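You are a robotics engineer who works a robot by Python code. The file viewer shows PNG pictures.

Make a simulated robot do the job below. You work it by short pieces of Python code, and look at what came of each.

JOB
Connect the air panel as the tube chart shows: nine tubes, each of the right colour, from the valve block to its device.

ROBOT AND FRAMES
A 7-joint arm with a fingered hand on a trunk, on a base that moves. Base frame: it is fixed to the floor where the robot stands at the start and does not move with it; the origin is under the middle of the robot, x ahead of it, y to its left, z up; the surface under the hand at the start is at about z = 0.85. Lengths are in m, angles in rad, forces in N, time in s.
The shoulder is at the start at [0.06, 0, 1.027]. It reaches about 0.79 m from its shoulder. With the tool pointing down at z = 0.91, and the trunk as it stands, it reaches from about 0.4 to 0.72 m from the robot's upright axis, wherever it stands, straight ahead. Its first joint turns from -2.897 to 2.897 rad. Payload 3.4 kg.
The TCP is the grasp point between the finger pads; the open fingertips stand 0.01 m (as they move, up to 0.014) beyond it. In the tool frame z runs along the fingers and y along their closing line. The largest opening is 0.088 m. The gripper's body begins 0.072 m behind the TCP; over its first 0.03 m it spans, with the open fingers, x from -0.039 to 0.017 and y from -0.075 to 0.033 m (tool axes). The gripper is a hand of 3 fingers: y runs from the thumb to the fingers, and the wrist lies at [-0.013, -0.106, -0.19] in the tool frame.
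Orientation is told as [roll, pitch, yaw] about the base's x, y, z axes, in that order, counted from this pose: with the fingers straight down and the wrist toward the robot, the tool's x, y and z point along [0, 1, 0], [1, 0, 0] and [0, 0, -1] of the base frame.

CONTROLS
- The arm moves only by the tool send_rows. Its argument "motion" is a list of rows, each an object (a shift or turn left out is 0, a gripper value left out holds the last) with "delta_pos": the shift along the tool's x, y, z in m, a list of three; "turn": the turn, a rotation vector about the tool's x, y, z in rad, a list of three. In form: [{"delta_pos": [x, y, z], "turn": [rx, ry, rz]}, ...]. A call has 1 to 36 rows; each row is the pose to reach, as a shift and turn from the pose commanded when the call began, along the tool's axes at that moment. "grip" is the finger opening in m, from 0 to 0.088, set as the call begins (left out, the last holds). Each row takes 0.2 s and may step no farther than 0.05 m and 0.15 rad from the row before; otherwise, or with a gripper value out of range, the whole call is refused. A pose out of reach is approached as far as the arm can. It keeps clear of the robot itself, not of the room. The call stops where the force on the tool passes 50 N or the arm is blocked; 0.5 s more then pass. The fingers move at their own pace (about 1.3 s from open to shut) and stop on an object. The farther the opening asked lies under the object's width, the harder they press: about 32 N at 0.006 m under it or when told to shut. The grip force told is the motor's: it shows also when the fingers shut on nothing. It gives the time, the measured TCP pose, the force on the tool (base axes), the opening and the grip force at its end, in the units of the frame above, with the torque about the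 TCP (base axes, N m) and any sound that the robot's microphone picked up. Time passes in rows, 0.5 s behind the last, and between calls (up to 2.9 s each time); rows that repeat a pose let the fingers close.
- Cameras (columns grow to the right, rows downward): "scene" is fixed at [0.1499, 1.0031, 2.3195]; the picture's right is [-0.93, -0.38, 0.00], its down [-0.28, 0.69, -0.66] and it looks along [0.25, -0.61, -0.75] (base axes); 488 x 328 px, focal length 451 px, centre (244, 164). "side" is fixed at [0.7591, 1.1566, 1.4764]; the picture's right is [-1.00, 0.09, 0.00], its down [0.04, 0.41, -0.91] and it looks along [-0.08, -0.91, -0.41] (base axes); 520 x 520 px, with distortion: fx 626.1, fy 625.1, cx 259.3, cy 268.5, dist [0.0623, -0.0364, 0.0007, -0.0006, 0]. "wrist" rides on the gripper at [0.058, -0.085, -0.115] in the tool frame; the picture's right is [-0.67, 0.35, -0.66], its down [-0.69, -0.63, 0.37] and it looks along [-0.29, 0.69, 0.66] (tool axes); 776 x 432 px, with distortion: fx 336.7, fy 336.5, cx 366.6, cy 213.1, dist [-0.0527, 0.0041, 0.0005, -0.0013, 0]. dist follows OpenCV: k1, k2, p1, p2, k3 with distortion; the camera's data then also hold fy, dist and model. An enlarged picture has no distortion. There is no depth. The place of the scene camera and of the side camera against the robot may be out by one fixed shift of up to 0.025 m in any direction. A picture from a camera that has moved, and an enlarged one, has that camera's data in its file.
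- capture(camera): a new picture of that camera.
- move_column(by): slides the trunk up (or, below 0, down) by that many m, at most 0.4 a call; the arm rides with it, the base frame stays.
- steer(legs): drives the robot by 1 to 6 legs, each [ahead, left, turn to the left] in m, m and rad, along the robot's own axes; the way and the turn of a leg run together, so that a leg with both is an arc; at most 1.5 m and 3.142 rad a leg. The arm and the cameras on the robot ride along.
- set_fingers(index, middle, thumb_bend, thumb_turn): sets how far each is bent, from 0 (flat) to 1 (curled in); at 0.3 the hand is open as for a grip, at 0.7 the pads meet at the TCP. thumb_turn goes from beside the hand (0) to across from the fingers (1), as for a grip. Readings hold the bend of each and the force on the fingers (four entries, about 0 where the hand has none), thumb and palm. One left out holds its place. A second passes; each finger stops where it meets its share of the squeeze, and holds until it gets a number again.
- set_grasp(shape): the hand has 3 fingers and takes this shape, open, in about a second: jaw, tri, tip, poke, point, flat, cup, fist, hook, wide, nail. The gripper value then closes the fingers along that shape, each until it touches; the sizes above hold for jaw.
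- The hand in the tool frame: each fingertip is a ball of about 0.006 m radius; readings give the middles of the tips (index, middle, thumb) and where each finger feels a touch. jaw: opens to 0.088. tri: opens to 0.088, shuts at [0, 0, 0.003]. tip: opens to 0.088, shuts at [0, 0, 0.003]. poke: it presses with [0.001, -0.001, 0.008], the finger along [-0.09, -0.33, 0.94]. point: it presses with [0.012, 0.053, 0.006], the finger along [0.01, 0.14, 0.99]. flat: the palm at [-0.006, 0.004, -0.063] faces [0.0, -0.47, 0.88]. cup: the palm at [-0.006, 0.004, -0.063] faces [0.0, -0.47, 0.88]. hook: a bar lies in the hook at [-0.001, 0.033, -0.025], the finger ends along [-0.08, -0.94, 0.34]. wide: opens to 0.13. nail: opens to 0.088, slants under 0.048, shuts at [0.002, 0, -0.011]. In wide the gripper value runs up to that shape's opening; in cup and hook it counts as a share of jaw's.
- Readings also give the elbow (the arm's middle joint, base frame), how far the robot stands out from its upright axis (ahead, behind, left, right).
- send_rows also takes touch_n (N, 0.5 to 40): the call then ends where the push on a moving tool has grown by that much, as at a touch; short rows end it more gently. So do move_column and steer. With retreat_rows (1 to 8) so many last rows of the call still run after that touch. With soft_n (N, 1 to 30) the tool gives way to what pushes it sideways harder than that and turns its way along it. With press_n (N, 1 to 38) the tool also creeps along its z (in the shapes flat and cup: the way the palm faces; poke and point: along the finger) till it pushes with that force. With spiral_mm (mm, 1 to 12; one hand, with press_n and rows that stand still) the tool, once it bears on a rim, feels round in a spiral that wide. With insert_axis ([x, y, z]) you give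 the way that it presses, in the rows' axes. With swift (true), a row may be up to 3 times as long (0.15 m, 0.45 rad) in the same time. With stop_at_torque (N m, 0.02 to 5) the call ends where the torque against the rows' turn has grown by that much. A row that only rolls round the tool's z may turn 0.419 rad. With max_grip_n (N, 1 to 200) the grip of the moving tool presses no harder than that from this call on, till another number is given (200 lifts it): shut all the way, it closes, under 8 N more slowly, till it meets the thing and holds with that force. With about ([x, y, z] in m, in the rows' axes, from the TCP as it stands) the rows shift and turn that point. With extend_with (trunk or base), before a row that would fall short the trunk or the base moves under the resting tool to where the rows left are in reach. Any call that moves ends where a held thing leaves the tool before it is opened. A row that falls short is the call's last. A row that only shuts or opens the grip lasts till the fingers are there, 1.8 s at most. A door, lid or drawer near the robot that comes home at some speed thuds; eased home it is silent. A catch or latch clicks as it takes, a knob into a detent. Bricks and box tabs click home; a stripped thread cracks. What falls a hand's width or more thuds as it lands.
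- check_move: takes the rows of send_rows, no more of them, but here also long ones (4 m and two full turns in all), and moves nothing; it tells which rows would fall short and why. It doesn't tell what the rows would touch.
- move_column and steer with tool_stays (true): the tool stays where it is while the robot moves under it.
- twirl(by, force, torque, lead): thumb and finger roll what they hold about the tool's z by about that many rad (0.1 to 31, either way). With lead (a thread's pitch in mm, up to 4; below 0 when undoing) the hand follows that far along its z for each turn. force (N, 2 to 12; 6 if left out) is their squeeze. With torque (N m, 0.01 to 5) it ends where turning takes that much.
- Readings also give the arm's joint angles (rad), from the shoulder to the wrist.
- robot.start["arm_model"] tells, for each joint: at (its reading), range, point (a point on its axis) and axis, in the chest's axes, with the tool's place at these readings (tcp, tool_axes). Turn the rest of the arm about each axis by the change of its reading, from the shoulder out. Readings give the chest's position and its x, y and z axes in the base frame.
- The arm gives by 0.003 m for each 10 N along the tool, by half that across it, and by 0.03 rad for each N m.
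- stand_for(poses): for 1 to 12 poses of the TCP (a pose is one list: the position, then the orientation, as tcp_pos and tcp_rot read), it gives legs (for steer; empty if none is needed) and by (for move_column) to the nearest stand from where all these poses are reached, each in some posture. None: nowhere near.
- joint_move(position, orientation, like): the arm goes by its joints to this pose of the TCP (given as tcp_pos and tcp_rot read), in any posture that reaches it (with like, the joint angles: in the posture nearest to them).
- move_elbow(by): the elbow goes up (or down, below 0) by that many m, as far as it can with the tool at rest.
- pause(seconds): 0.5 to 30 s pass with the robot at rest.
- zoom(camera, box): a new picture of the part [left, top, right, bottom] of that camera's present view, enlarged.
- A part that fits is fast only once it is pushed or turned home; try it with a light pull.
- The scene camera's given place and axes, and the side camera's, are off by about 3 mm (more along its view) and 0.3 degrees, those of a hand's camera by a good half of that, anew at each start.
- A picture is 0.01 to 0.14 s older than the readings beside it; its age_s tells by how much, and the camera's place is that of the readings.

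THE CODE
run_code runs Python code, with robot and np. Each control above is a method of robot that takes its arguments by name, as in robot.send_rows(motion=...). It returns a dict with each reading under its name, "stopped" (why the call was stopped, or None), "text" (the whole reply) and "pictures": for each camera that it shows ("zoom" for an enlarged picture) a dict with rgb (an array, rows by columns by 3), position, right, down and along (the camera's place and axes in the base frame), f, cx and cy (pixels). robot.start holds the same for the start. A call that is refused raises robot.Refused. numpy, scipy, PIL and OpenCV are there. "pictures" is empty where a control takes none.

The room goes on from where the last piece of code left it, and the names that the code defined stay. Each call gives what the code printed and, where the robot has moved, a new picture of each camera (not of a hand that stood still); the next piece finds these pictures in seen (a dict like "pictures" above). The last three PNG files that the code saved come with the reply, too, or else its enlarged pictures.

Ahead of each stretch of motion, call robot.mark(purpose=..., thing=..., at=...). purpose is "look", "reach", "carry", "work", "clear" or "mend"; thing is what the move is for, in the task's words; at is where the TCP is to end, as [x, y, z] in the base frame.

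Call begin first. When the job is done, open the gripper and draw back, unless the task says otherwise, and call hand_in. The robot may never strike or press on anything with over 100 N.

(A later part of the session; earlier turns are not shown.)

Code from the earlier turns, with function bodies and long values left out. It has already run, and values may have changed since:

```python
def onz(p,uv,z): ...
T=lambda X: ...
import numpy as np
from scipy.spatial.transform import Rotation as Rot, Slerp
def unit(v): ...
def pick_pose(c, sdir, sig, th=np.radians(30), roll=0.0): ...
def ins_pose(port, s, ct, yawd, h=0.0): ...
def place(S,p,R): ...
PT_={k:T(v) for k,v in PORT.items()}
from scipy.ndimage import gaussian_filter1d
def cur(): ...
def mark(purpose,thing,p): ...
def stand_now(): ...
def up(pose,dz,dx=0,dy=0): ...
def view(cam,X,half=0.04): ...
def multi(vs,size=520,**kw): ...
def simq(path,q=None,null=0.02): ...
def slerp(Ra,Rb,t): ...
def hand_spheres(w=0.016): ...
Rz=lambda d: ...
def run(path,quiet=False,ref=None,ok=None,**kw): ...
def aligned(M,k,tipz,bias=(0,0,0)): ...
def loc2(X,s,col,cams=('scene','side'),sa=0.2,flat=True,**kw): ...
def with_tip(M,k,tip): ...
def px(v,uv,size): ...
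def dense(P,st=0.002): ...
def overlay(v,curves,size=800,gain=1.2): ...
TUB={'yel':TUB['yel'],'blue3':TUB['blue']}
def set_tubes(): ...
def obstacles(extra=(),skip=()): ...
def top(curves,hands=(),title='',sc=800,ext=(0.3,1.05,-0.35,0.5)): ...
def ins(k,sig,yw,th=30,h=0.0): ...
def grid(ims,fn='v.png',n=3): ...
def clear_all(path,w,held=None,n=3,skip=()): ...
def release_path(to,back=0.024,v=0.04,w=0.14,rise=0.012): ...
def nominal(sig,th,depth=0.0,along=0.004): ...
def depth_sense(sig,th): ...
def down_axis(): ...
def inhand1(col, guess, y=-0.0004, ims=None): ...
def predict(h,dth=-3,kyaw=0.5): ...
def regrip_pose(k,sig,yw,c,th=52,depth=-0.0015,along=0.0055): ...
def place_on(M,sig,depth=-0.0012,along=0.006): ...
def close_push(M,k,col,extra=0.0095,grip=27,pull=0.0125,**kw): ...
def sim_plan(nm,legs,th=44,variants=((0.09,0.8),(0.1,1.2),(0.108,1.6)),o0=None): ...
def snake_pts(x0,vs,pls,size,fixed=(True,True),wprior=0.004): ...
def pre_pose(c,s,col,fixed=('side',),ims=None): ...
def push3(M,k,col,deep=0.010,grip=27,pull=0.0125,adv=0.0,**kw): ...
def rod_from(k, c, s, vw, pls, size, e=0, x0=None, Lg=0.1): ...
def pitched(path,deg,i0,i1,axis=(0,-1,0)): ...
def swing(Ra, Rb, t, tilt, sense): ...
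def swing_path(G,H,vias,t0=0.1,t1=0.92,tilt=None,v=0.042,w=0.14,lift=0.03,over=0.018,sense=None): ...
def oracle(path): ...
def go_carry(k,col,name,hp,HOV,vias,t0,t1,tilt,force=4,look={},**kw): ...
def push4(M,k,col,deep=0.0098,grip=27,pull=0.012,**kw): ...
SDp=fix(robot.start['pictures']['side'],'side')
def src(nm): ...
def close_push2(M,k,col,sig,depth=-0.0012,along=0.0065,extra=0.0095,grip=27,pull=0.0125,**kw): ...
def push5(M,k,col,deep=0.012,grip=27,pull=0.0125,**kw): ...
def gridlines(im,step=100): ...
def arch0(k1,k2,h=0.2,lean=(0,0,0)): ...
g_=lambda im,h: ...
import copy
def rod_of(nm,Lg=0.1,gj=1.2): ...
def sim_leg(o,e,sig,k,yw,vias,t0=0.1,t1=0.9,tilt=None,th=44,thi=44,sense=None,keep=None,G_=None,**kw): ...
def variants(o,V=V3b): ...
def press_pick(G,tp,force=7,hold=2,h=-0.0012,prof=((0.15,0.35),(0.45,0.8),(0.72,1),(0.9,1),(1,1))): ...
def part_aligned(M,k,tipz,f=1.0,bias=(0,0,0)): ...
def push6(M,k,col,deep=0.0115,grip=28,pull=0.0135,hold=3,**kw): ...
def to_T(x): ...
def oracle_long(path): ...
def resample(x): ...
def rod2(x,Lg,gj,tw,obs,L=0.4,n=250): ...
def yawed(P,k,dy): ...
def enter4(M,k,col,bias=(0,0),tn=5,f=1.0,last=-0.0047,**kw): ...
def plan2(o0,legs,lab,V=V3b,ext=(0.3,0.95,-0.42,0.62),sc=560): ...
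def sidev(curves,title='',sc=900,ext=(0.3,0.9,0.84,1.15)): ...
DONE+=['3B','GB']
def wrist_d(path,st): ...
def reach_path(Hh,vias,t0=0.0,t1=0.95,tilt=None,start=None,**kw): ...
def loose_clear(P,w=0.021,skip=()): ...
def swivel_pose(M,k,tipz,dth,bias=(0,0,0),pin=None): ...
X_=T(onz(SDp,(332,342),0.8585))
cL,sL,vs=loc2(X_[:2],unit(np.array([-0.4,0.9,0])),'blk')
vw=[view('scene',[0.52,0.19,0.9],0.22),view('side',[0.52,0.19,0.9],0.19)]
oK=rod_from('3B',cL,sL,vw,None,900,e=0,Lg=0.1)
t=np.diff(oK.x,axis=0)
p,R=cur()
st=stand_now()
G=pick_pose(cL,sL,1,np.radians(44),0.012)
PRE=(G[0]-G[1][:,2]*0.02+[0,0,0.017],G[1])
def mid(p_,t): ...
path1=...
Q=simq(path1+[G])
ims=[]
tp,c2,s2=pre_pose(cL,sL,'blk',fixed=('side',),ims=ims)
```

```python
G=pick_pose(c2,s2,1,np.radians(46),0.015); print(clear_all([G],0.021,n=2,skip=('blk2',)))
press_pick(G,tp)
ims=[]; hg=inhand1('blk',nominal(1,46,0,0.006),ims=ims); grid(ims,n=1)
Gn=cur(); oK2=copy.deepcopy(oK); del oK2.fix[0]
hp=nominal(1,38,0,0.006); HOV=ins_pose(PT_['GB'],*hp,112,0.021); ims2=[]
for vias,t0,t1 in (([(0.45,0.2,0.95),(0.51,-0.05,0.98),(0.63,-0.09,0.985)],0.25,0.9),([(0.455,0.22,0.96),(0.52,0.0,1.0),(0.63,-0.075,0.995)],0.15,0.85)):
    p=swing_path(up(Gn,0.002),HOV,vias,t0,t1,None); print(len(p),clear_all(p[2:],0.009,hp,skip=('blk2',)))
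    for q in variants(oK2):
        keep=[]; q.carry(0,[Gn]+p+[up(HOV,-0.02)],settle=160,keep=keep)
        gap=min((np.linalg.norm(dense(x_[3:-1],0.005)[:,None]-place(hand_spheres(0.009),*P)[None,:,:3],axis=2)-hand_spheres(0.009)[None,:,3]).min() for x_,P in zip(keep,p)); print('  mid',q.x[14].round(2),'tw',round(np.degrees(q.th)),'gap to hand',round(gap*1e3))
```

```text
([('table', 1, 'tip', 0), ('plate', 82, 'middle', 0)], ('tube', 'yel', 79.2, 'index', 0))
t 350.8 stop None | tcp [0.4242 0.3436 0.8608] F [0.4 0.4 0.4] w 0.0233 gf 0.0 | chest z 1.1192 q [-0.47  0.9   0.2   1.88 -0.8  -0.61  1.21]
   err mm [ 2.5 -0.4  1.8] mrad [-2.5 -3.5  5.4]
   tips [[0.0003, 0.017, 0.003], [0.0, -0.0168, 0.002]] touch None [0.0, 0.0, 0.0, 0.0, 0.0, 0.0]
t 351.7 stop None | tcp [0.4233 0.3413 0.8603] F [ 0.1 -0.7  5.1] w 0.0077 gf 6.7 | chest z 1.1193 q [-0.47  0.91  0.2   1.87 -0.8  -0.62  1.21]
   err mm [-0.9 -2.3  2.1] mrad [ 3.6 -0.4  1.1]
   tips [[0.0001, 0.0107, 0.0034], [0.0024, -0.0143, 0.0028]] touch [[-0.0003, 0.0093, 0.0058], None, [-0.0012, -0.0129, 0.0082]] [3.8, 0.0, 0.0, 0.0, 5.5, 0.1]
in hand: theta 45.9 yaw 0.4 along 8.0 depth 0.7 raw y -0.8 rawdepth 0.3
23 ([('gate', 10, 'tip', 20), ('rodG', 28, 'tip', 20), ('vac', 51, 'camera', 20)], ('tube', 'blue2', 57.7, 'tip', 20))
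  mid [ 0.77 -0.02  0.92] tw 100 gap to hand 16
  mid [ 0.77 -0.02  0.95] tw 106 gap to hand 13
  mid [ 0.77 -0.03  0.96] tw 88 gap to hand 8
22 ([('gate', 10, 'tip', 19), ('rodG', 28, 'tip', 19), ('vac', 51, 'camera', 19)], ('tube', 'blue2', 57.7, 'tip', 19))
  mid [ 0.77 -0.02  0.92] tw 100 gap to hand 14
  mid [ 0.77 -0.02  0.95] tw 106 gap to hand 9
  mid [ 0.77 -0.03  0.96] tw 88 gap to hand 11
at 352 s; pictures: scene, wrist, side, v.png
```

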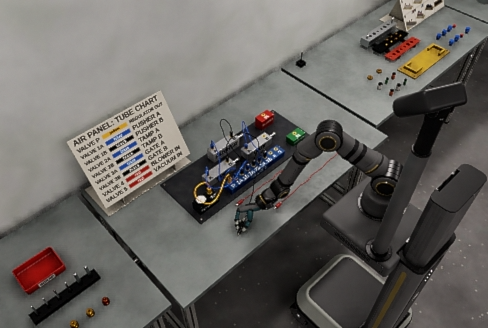

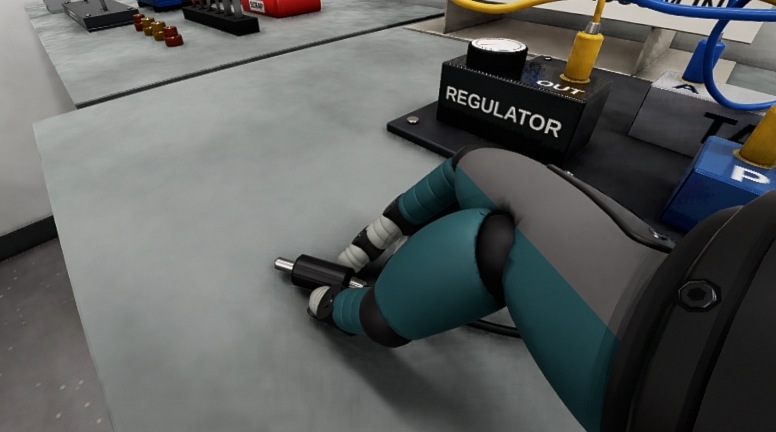

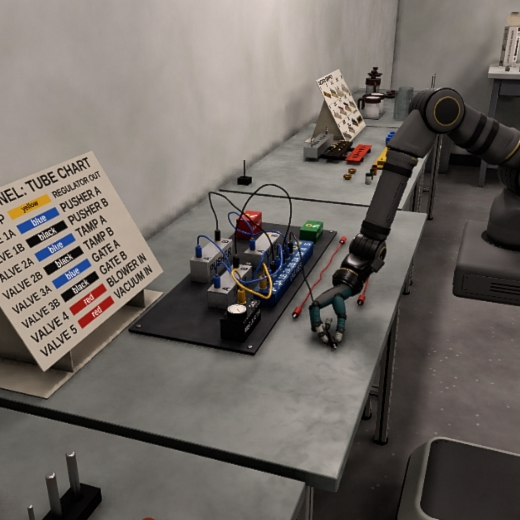

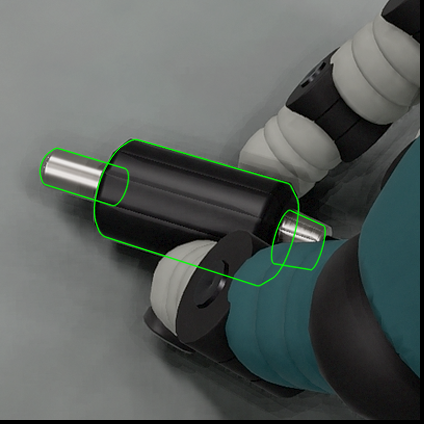

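```python
r=robot.capture(camera='wrist'); print({k:r.get(k) for k in ('time','fingertips','touch','finger forces','gripper_width','grasp_force','contact_force')})
c_=Gn[0]+Gn[1]@hg[1]
grid([overlay(view(cm,c_,0.025),[],600,gain=1.6) for cm in ('wrist','scene','side')],n=3)
```

```text
{'time': None, 'fingertips': None, 'touch': None, 'finger forces': None, 'gripper_width': None, 'grasp_force': None, 'contact_force': None}
at 352 s; pictures: v.png
```

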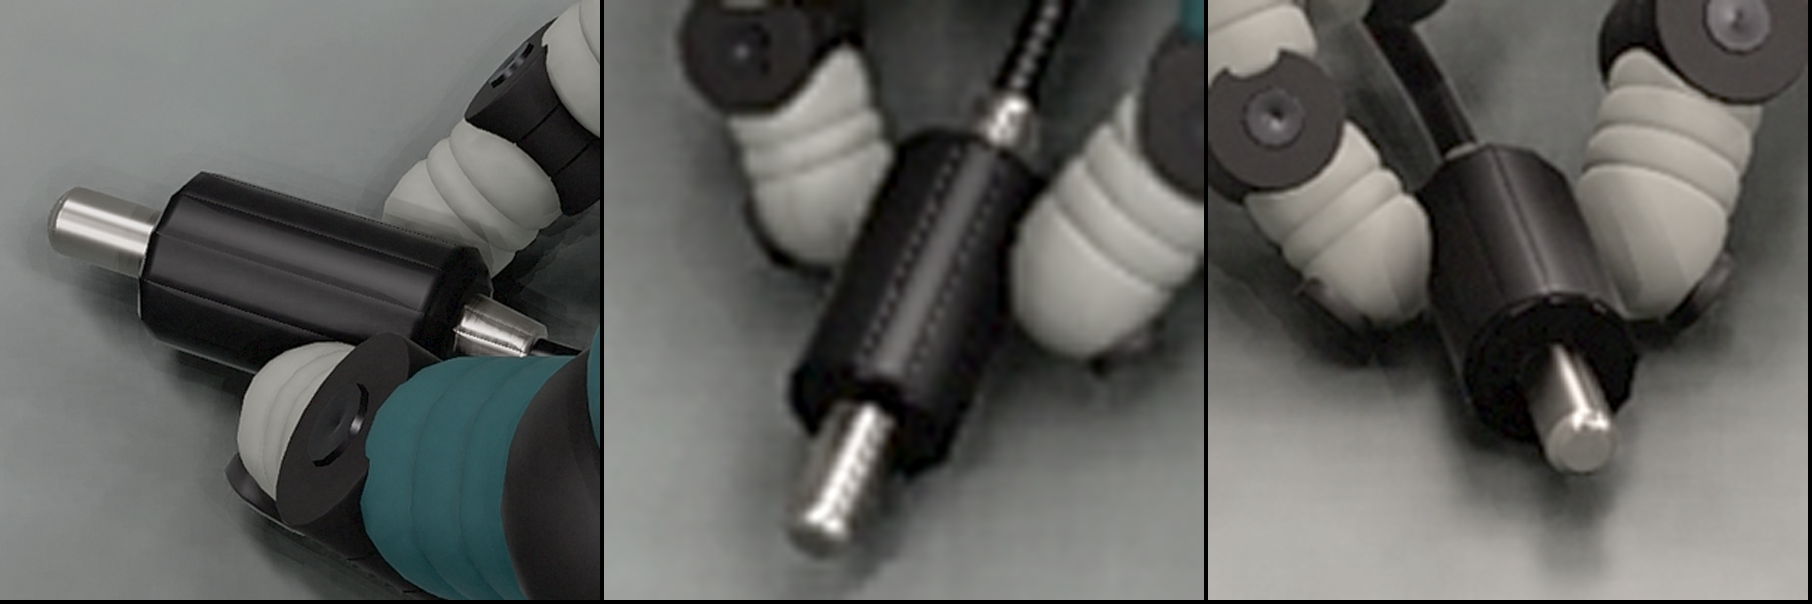

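```python
hp=nominal(1,38,0,0.007); HOV=ins_pose(PT_['GB'],*hp,112,0.021)
M=go_carry('GB','blk','blk2',hp,HOV,[(0.45,0.2,0.95),(0.51,-0.04,0.985),(0.63,-0.085,0.988)],0.22,0.9,None,force=5.0)
```

```text
23 ([('gate', 10, 'tip', 19), ('rodG', 28, 'tip', 19), ('vac', 52, 'camera', 19)], ('tube', 'blue2', 57.5, 'tip', 19)) every row is in reach
t 357.0 stop None | tcp [ 0.6858 -0.0531  0.9397] F [-0.3  0.6 -0.6] w 0.0074 gf 3.1 | chest z 1.1185 q [ 0.21  1.05 -0.09  1.13 -1.87 -1.21 -0.07]
   err mm [-0.6 -1.3 -2.2] mrad [-4.3  5.4 -5. ]
   tips [[0.0001, 0.0107, 0.0034], [0.0019, -0.0131, 0.0024]] touch [[0.0012, 0.007, 0.0038], None, [0.002, -0.0083, 0.004]] [3.1, 0.0, 0.0, 0.1, 3.0, 0.0]
   sense 0.1
  rings ['4', '5', 'GB'] shift [ 1.8 -0.8 -0. ] res 0.3 vs reading [0.7 1.1 0.5]
 tip-port mm [ 0.3 -1.6  7.1] axis [ 0.034 -0.007 -0.999] theta 40.0 yaw -1.1 along 7.4 depth -1.5 y -1.2
at 357 s; pictures: scene, wrist, side, v.png
```

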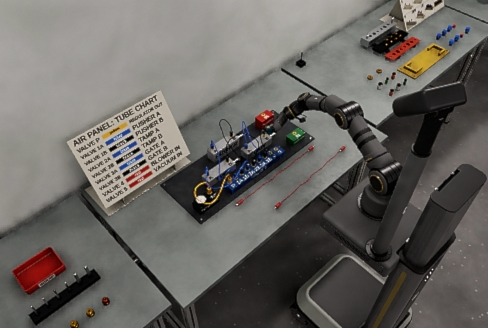

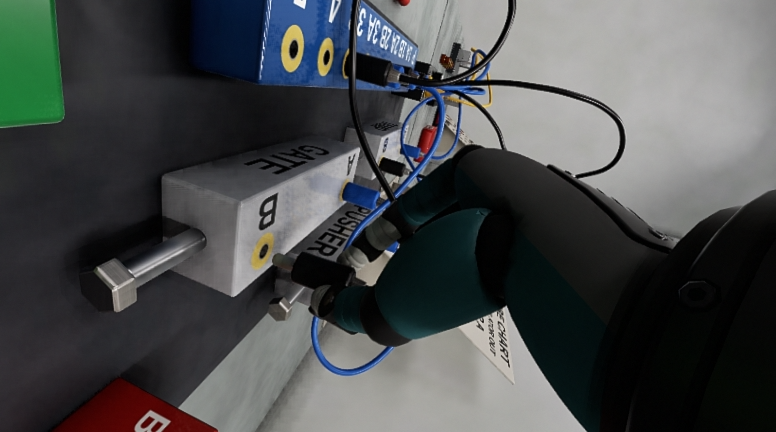

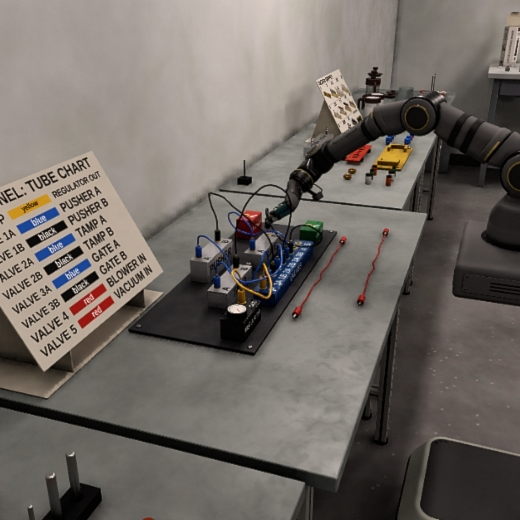

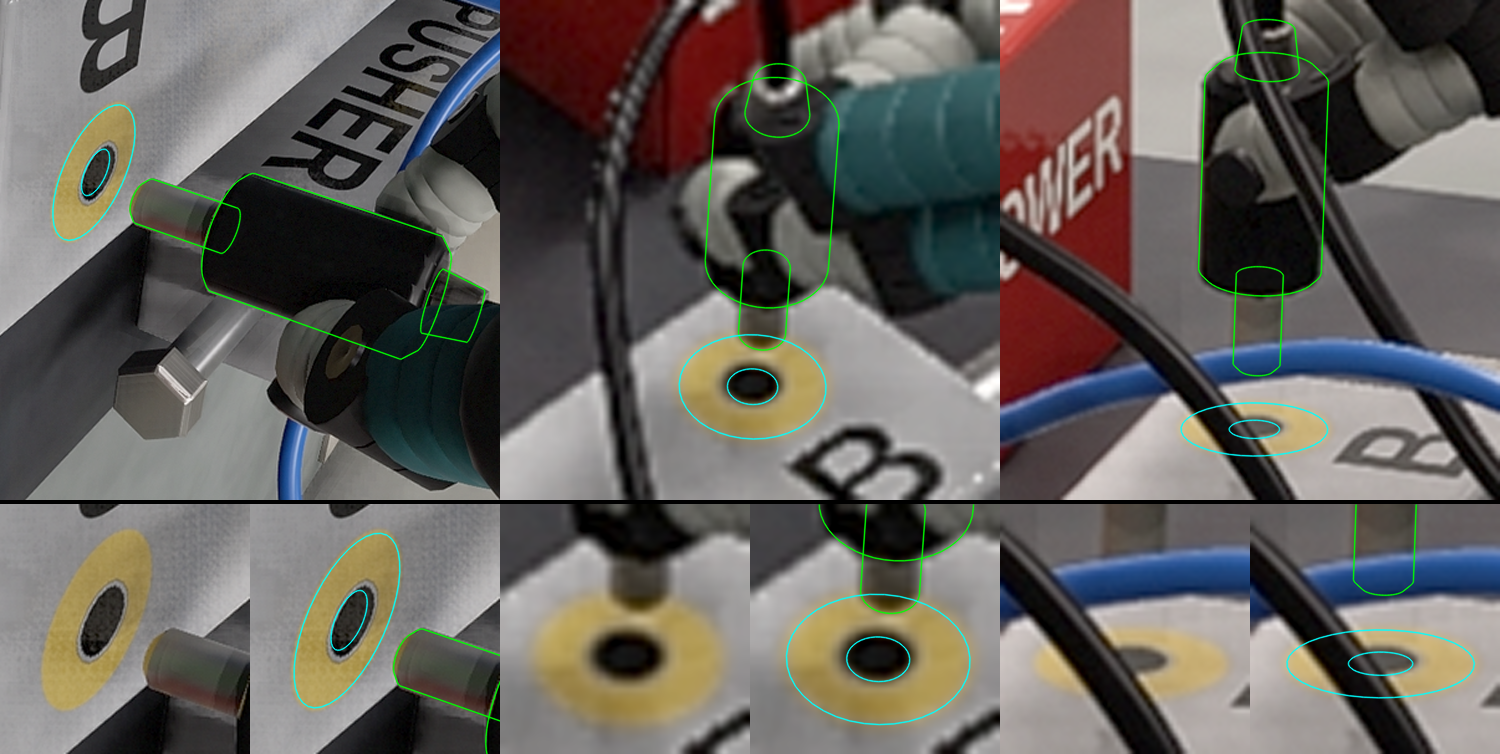

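```python
vw=[view('scene',[0.63,-0.02,0.93],0.15),view('side',[0.63,-0.02,0.94],0.13)]
grid([gridlines(overlay(v,[],900,gain=1.6)) for v in vw],n=2)
```

```text
at 357 s; pictures: v.png
```

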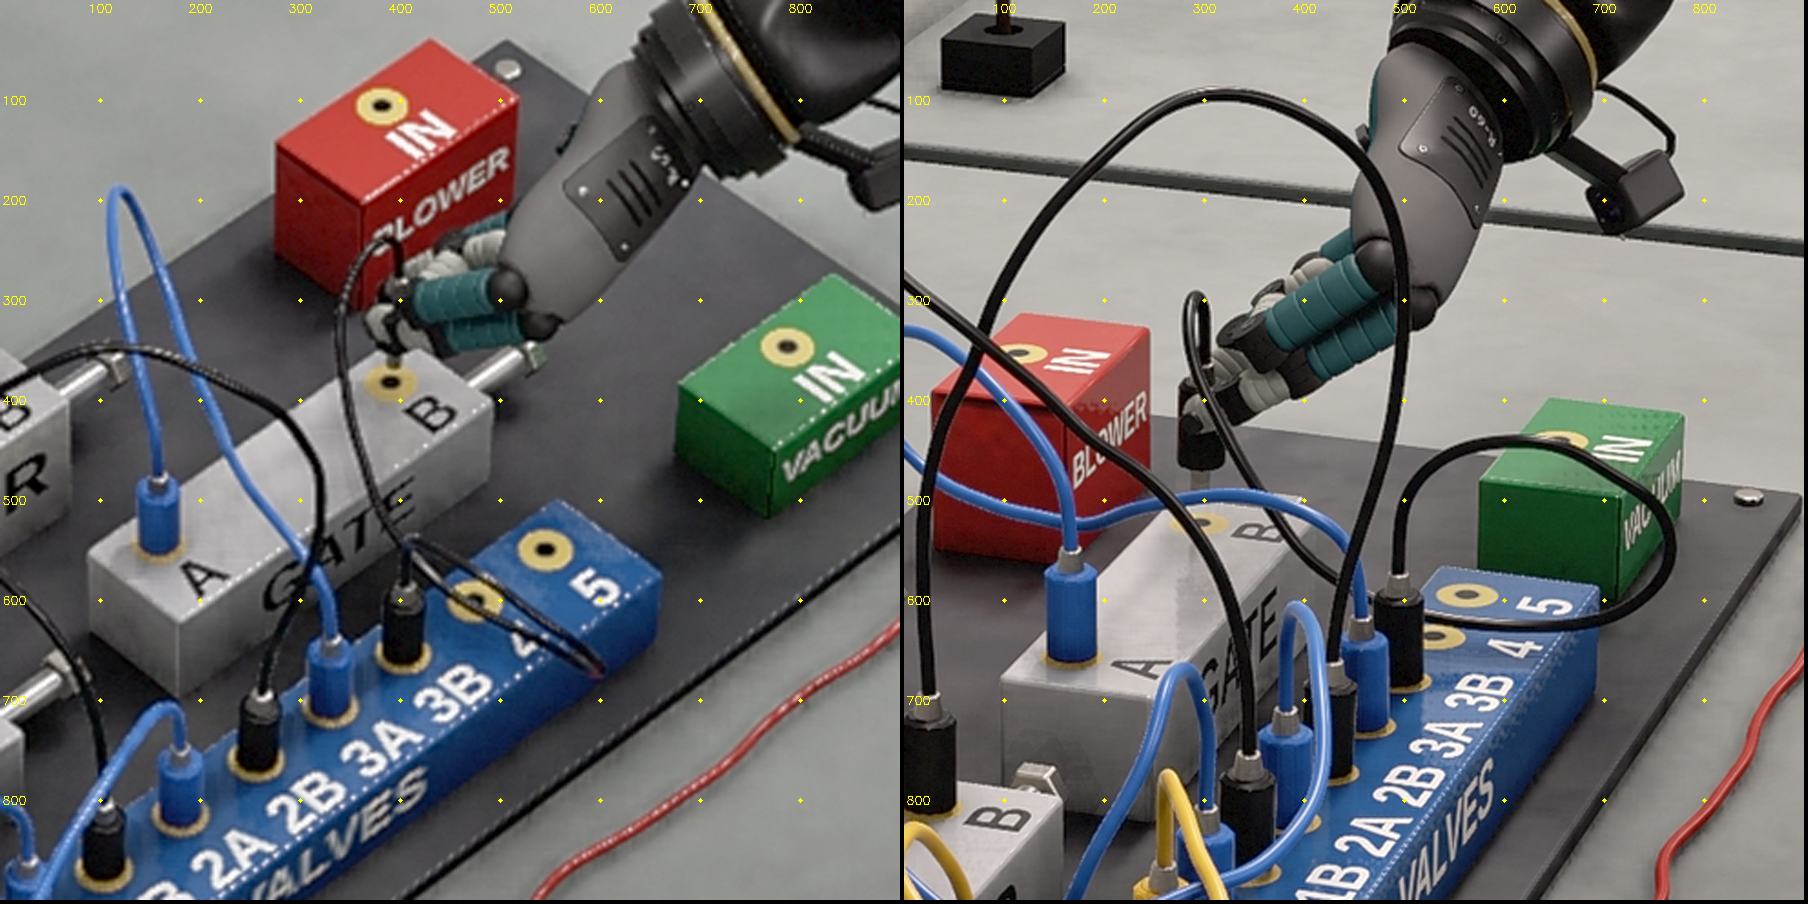

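```python
pls=[[(405,585),(405,555),(412,538),(440,550),(490,585),(545,628),(585,658),(603,674),(575,668),(530,645),(470,610),(420,570),(385,520),(360,460),(345,390),(341,320),(355,265),(383,240),(398,260),(400,280)],
     [(500,575),(500,520),(515,478),(560,447),(620,440),(680,452),(735,488),(768,535),(762,580),(720,612),(650,625),(570,623),(500,610),(440,585),(390,540),(340,470),(305,405),(286,350),(285,305),(294,293),(302,315),(303,365)]]
(p,R),c,s=M
x0=np.array([PT_['3B']+[0,0,0.032],(0.595,0.03,0.95),(0.56,0.025,0.96),(0.525,0.02,0.935),(0.535,0.015,0.91),(0.58,0.012,0.905),(0.63,0.0,0.915),(0.67,-0.015,0.95),(0.688,-0.035,0.975),(0.689,-0.05,0.97),c-s*0.019])
def init_curve(x0,a,b):
    xx=dense(x0,0.002); xx=gaussian_filter1d(xx,4,axis=0,mode='nearest'); xx=xx[np.linspace(0,len(xx)-1,27).astype(int)]; xx[0]=x0[0]; xx[-1]=x0[-1]; return np.r_[[a],xx,[b]]
x=snake_pts(init_curve(x0,PT_['3B'],c+s*0.013),vw,pls,900); print(x.round(3)); xK=x.copy()
TUB['blk2']=x; set_tubes()
grid([overlay(v,[(x,(0,255,0))],600,gain=1.4) for v in vw]+[top([],[cur()],'',sc=1300,ext=(0.45,0.9,-0.25,0.25))],n=3)
```

```text
length 0.397
[[ 0.601  0.031  0.893]
 [ 0.601  0.031  0.925]
 [ 0.6    0.033  0.941]
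 [ 0.595  0.036  0.955]
 [ 0.586  0.04   0.966]
 [ 0.573  0.043  0.973]
 [ 0.558  0.044  0.975]
 [ 0.544  0.042  0.971]
 [ 0.533  0.036  0.962]
 [ 0.526  0.029  0.951]
 [ 0.525  0.02   0.938]
 [ 0.529  0.013  0.926]
 [ 0.539  0.008  0.915]
 [ 0.552  0.005  0.908]
 [ 0.567  0.005  0.904]
 [ 0.583  0.006  0.903]
 [ 0.599  0.008  0.904]
 [ 0.614  0.009  0.907]
 [ 0.629  0.008  0.913]
 [ 0.641  0.006  0.922]
 [ 0.653  0.003  0.933]
 [ 0.663 -0.002  0.945]
 [ 0.672 -0.008  0.957]
 [ 0.679 -0.017  0.968]
 [ 0.684 -0.028  0.975]
 [ 0.686 -0.041  0.975]
 [ 0.687 -0.049  0.965]
 [ 0.687 -0.053  0.95 ]
 [ 0.688 -0.053  0.918]]
at 357 s; pictures: v.png
```

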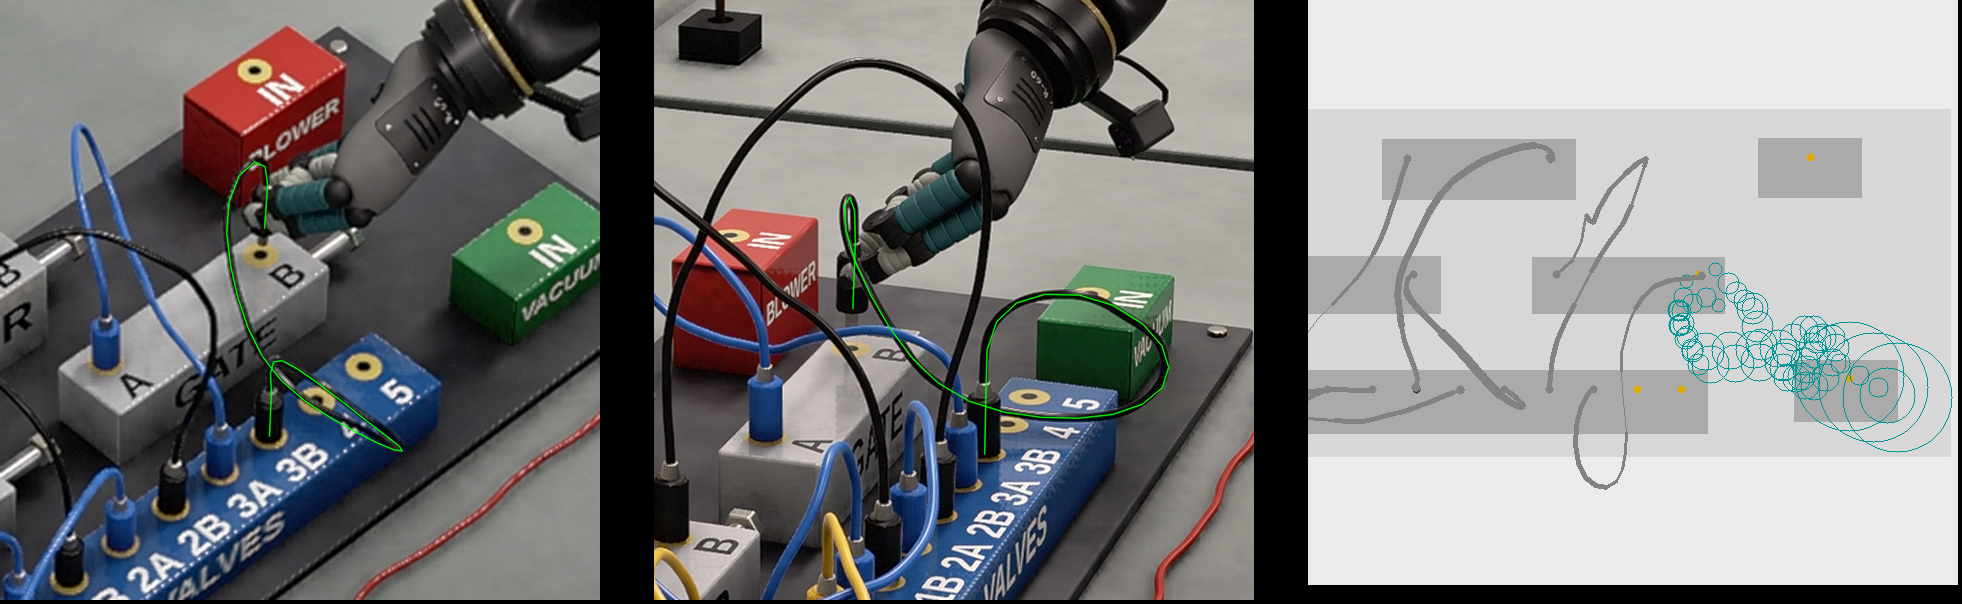

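```python
ob0=obstacles(skip=('blk2',)); res=[]
for Lg in (0.075,0.085,0.095,0.105):
    for tw in (-250,-200,-150,-100,-50,0,50,100,150,200,250):
        o=rod2(xK,Lg,1.2,tw,ob0,n=200); res.append((np.linalg.norm(o.x-resample(xK),axis=1).mean()*1e3,Lg,tw,round(np.degrees(o.th)),o))
res.sort(key=lambda a:a[0]); print([(round(float(a[0]),1),)+a[1:4] for a in res[:10]])
def finish(o,e,k,dy=0,n=250):
    o=copy.deepcopy(o); c_,s_=o.plug(e); u_=o.u[e]
    for t in np.linspace(0,1,40):
        ss=unit(s_*(1-t)+np.array([0,0,-1.])*t); uu=Rz(dy*t)@u_; o.hold(e,c_*(1-t)+(PT_[k]+[0,0,0.013])*t,ss,unit(uu-ss*(uu@ss))); o.step()
    for i_ in range(n): o.step()
    return o
def near(o,k):
    D_=dense(o.x[1:-1],0.002); d=np.linalg.norm((D_-PT_[k])[:,:2],axis=1); i=d.argmin(); return (D_[i]-PT_[k]).round(3)
ims=[]
for a in res[:3]:
    cs=[(a[4].x,(255,160,160))]
    for dy,col in ((-30,(255,0,0)),(0,(0,0,0)),(30,(0,0,255))):
        o=finish(a[4],1,'GB',dy); print(a[1:4],dy,'to 4',near(o,'4'),'to 5',near(o,'5')); cs.append((o.x,col))
    ims.append(top(cs,[],str(a[1:4]),sc=1300,ext=(0.45,0.9,-0.2,0.2)))
grid(ims,n=3)
```

```text
[(12.6, 0.075, 150, 135), (13.1, 0.075, 100, 99), (13.9, 0.085, 150, 139), (17.0, 0.085, 100, 103), (17.9, 0.075, 50, 67), (20.1, 0.085, 50, 64), (22.9, 0.075, 0, 54), (23.7, 0.085, 0, 46), (25.1, 0.085, -50, 53), (26.2, 0.095, 50, 62)]
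(0.075, 150, 135) -30 to 4 [0.001 0.026 0.006] to 5 [0.003 0.06  0.007]
(0.075, 150, 135) 0 to 4 [0.006 0.027 0.015] to 5 [0.014 0.059 0.021]
(0.075, 150, 135) 30 to 4 [0.005 0.026 0.016] to 5 [0.013 0.058 0.022]
(0.075, 100, 99) -30 to 4 [0.004 0.026 0.014] to 5 [0.011 0.059 0.019]
(0.075, 100, 99) 0 to 4 [0.005 0.026 0.017] to 5 [0.013 0.058 0.023]
(0.075, 100, 99) 30 to 4 [0.01  0.019 0.029] to 5 [0.029 0.041 0.049]
(0.085, 150, 139) -30 to 4 [0.    0.034 0.032] to 5 [0.    0.068 0.032]
(0.085, 150, 139) 0 to 4 [0.    0.034 0.032] to 5 [0.    0.068 0.032]
(0.085, 150, 139) 30 to 4 [0.    0.034 0.032] to 5 [0.    0.068 0.032]
at 357 s; pictures: v.png
```

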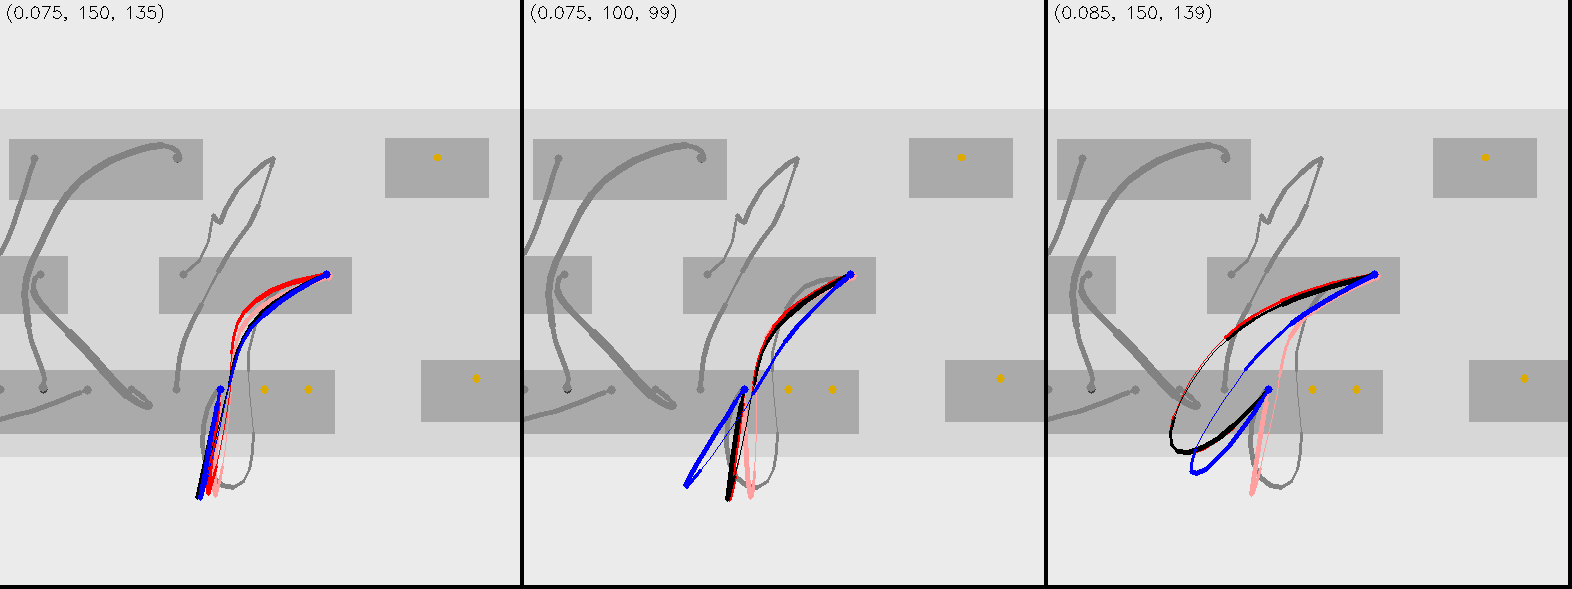

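```python
mark('work','black tube into GATE B',aligned(M,'GB',-0.012)[0])
M=enter4(M,'GB','blk',last=-0.0045)
vw=[view('scene',[0.6,0.0,0.91],0.08),view('side',[0.6,0.0,0.91],0.08),view('wrist',[0.6,0.0,0.9],0.05)]
grid([overlay(v,[(xK,(0,255,0))],620,gain=1.6) for v in vw],fn='w.png',n=3)
```

```text
t 358.3 stop None | tcp [ 0.6856 -0.0508  0.9304] F [-0.6 -0.2  1.9] w 0.009 gf 2.9 | chest z 1.1186 q [ 0.21  1.09 -0.09  1.1  -1.87 -1.22 -0.05]
   err mm [-1.8 -0.   1.7] mrad [ 2.  -8.8  1.8]
   tips [[0.0008, 0.0107, 0.0031], [0.0008, -0.014, 0.0031]] touch [[0.0016, 0.0071, 0.0033], None, [0.0008, -0.008, 0.0023]] [3.7, 0.0, 0.0, 0.0, 3.8, 0.1]
  rings ['4', '5', 'GB'] shift [ 0.9 -0.3 -0.4] res 0.3 vs reading [ 0.4  0.5 -1. ]
 tip-port mm [ 0.  -0.2 -2.7] axis [ 0.045 -0.01  -0.999] theta 41.6 yaw -2.6 along 6.3 depth -1.5 y -1.7
at 358 s; pictures: scene, wrist, side, v.png, w.png
```

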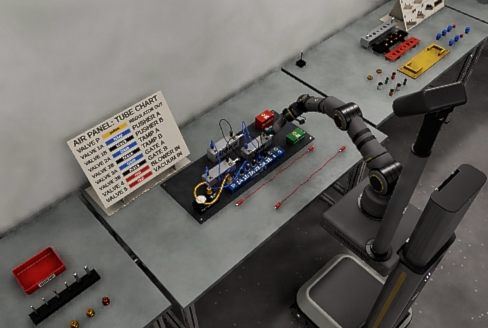

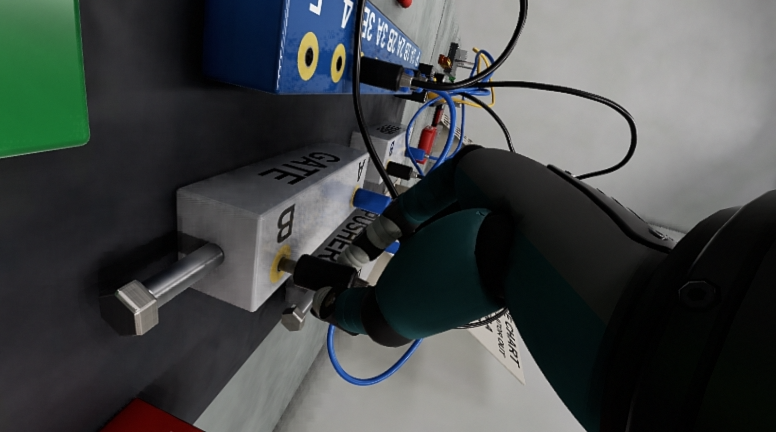

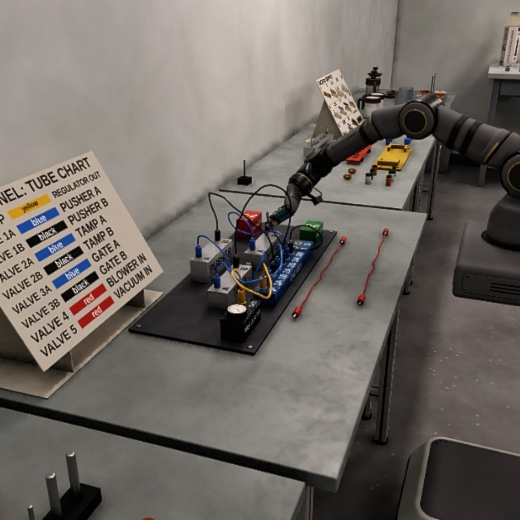

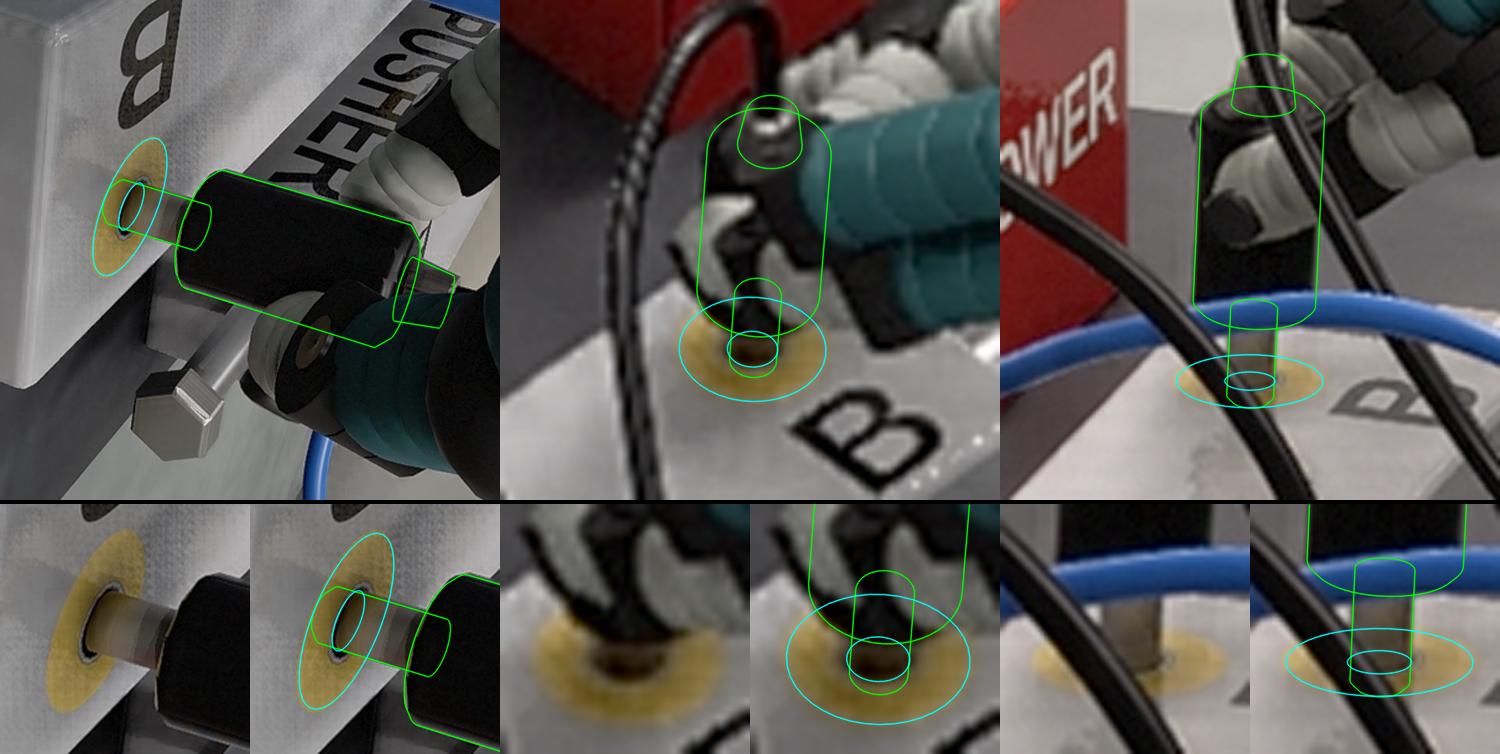

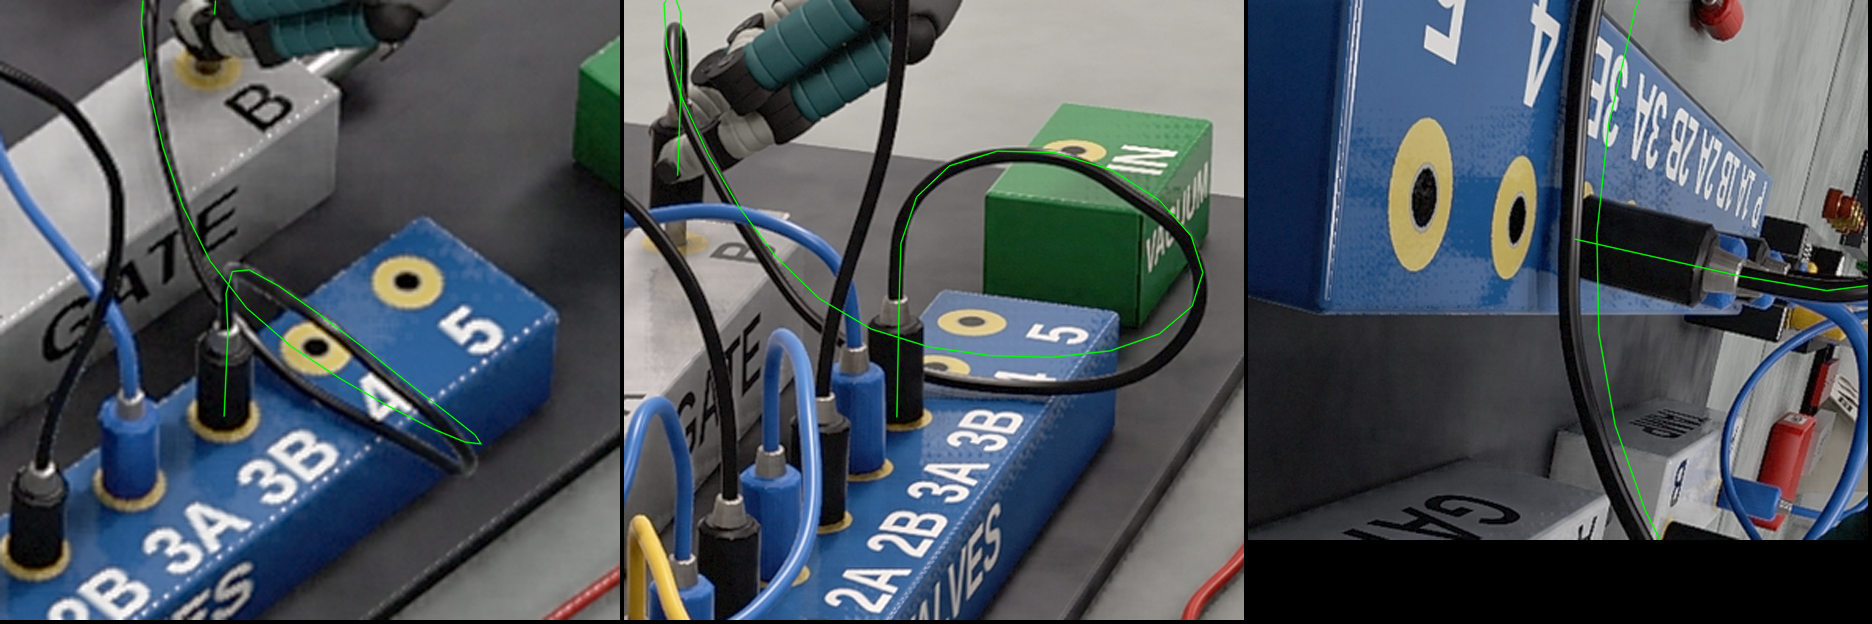

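```python
print([T(onz(vw[0],px(vw[0],uv,620),0.8955)).round(4) for uv in ((250,335),(280,360),(320,390),(380,428))],PT_['4'])
snap,M=push6(with_tip(M,'GB',(0,-0.1,-2.9)),'GB','blk',deep=0.0112,pull=0.0125)
```

```text
[array([0.614 , 0.0075, 0.8955]), array([0.6025, 0.0081, 0.8955]), array([0.588 , 0.0082, 0.8955]), array([0.5682, 0.0065, 0.8955])] [ 0.6006 -0.0033  0.8928]
t 360.8 stop None | tcp [ 0.6865 -0.0515  0.9174] F [-0.4 -1.1 -3.6] w 0.0061 gf 27.8 | chest z 1.1184 q [ 0.21  1.12 -0.09  1.08 -1.86 -1.22 -0.05]
   err mm [-0.4 -1.2 -4.2] mrad [-0.9  6.2  1.9]
   tips [[0.0008, 0.0107, 0.0031], [-0.0011, -0.0115, 0.0022]] touch [[0.001, 0.0079, 0.0031], None, [-0.0006, -0.0067, 0.0023]] [24.2, 0.1, 0.1, 0.1, 24.7, 0.1]
   ['heard: snap']
  reg 0.60 [-3.8 -1.7  0. ]  rings ['4', '5', 'GB'] shift [2.8 0.2 0.5] res 0.4 vs reading [0.2 0.6 1.5]
 tip-port mm [  1.1  -0.6 -11.5] axis [ 0.06  -0.061 -0.996] theta 41.6 yaw -5.7 along 4.7 depth -0.9 y -0.2
at 361 s; pictures: scene, wrist, side, v.png
```

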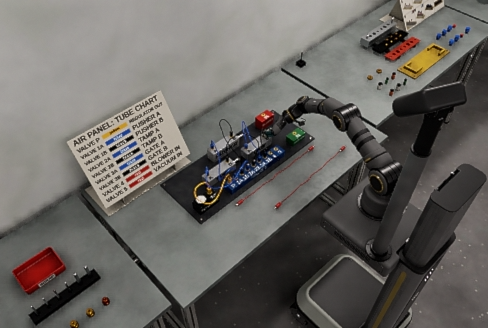

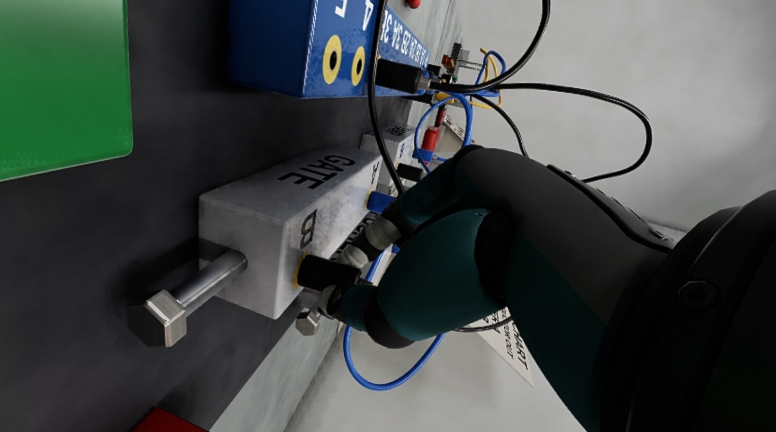

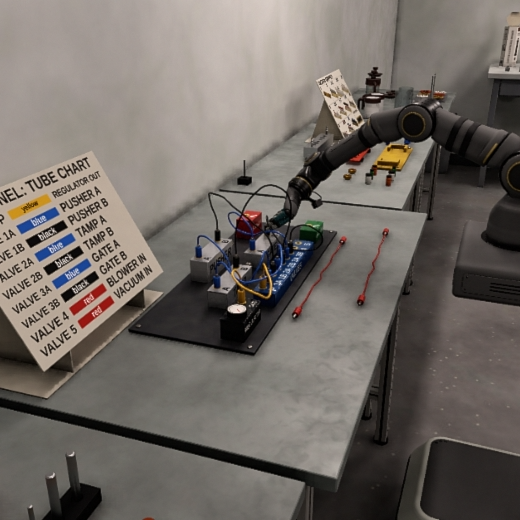

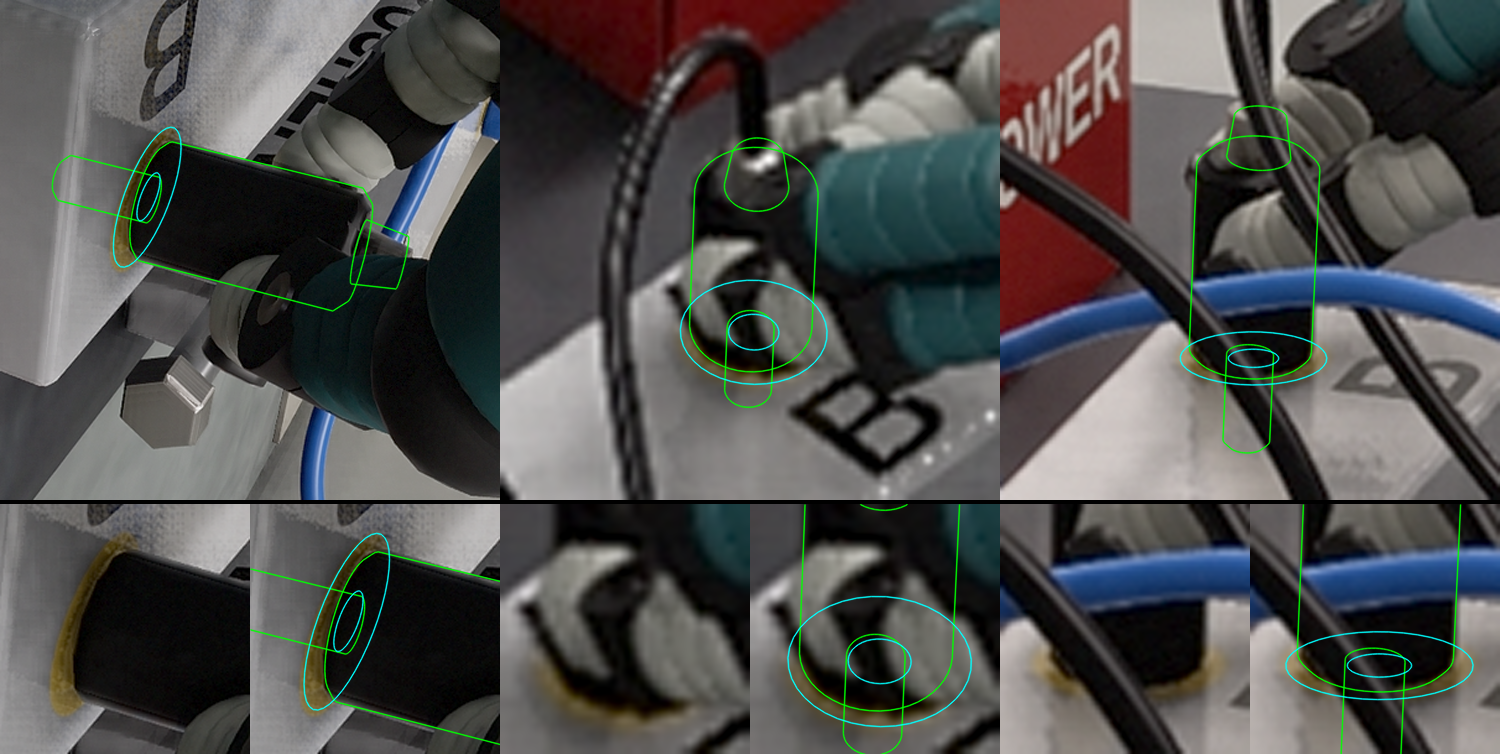

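```python
DONE.append('GB')
pK=swing_path(up(Gn,0.002),HOV,[(0.45,0.2,0.95),(0.51,-0.04,0.985),(0.63,-0.085,0.988)],0.22,0.9,None)
D0=list(DONE); DONE.remove('GB'); oK2.obs=obstacles(skip=('blk2',)); DONE[:]=D0
cs=[]; ims=[]
for Lg,gj,mu in ((0.07,1.2,0.7),(0.08,1.2,0.7),(0.08,0.4,0.7),(0.085,2.5,0.7),(0.09,0.3,0.7),(0.09,0.05,0.7)):
    q=copy.deepcopy(oK2); q.EI=Lg**3; q.GJ=gj*Lg**3/0.405; q.mu=mu; keep=[]; q.carry(0,[Gn]+pK,settle=160,keep=keep); n=len(keep)
    print(Lg,gj,'err',(np.linalg.norm(q.x[::-1]-resample(xK),axis=1).mean()*1e3).round(),'mid',q.x[14].round(2),'tw',round(np.degrees(q.th)))
    cs=[(x,(int(255*(1-i/n)),int(200*(1-i/n)),int(255*i/n))) for i,x in enumerate(keep)][::3]+[(q.x,(0,0,0))]
    ims.append(top(cs,[],str((Lg,gj)),sc=900,ext=(0.38,0.88,-0.25,0.38)))
grid(ims,n=3)
```

```text
0.07 1.2 err 34.0 mid [0.55 0.   0.88] tw 80
0.08 1.2 err 29.0 mid [0.55 0.01 0.88] tw 62
0.08 0.4 err 103.0 mid [ 0.7 -0.1  0.9] tw -58
0.085 2.5 err 28.0 mid [0.55 0.03 0.89] tw 30
0.09 0.3 err 105.0 mid [0.75 0.05 1.01] tw 236
0.09 0.05 err 99.0 mid [0.72 0.07 1.04] tw 282
at 361 s; pictures: v.png
```

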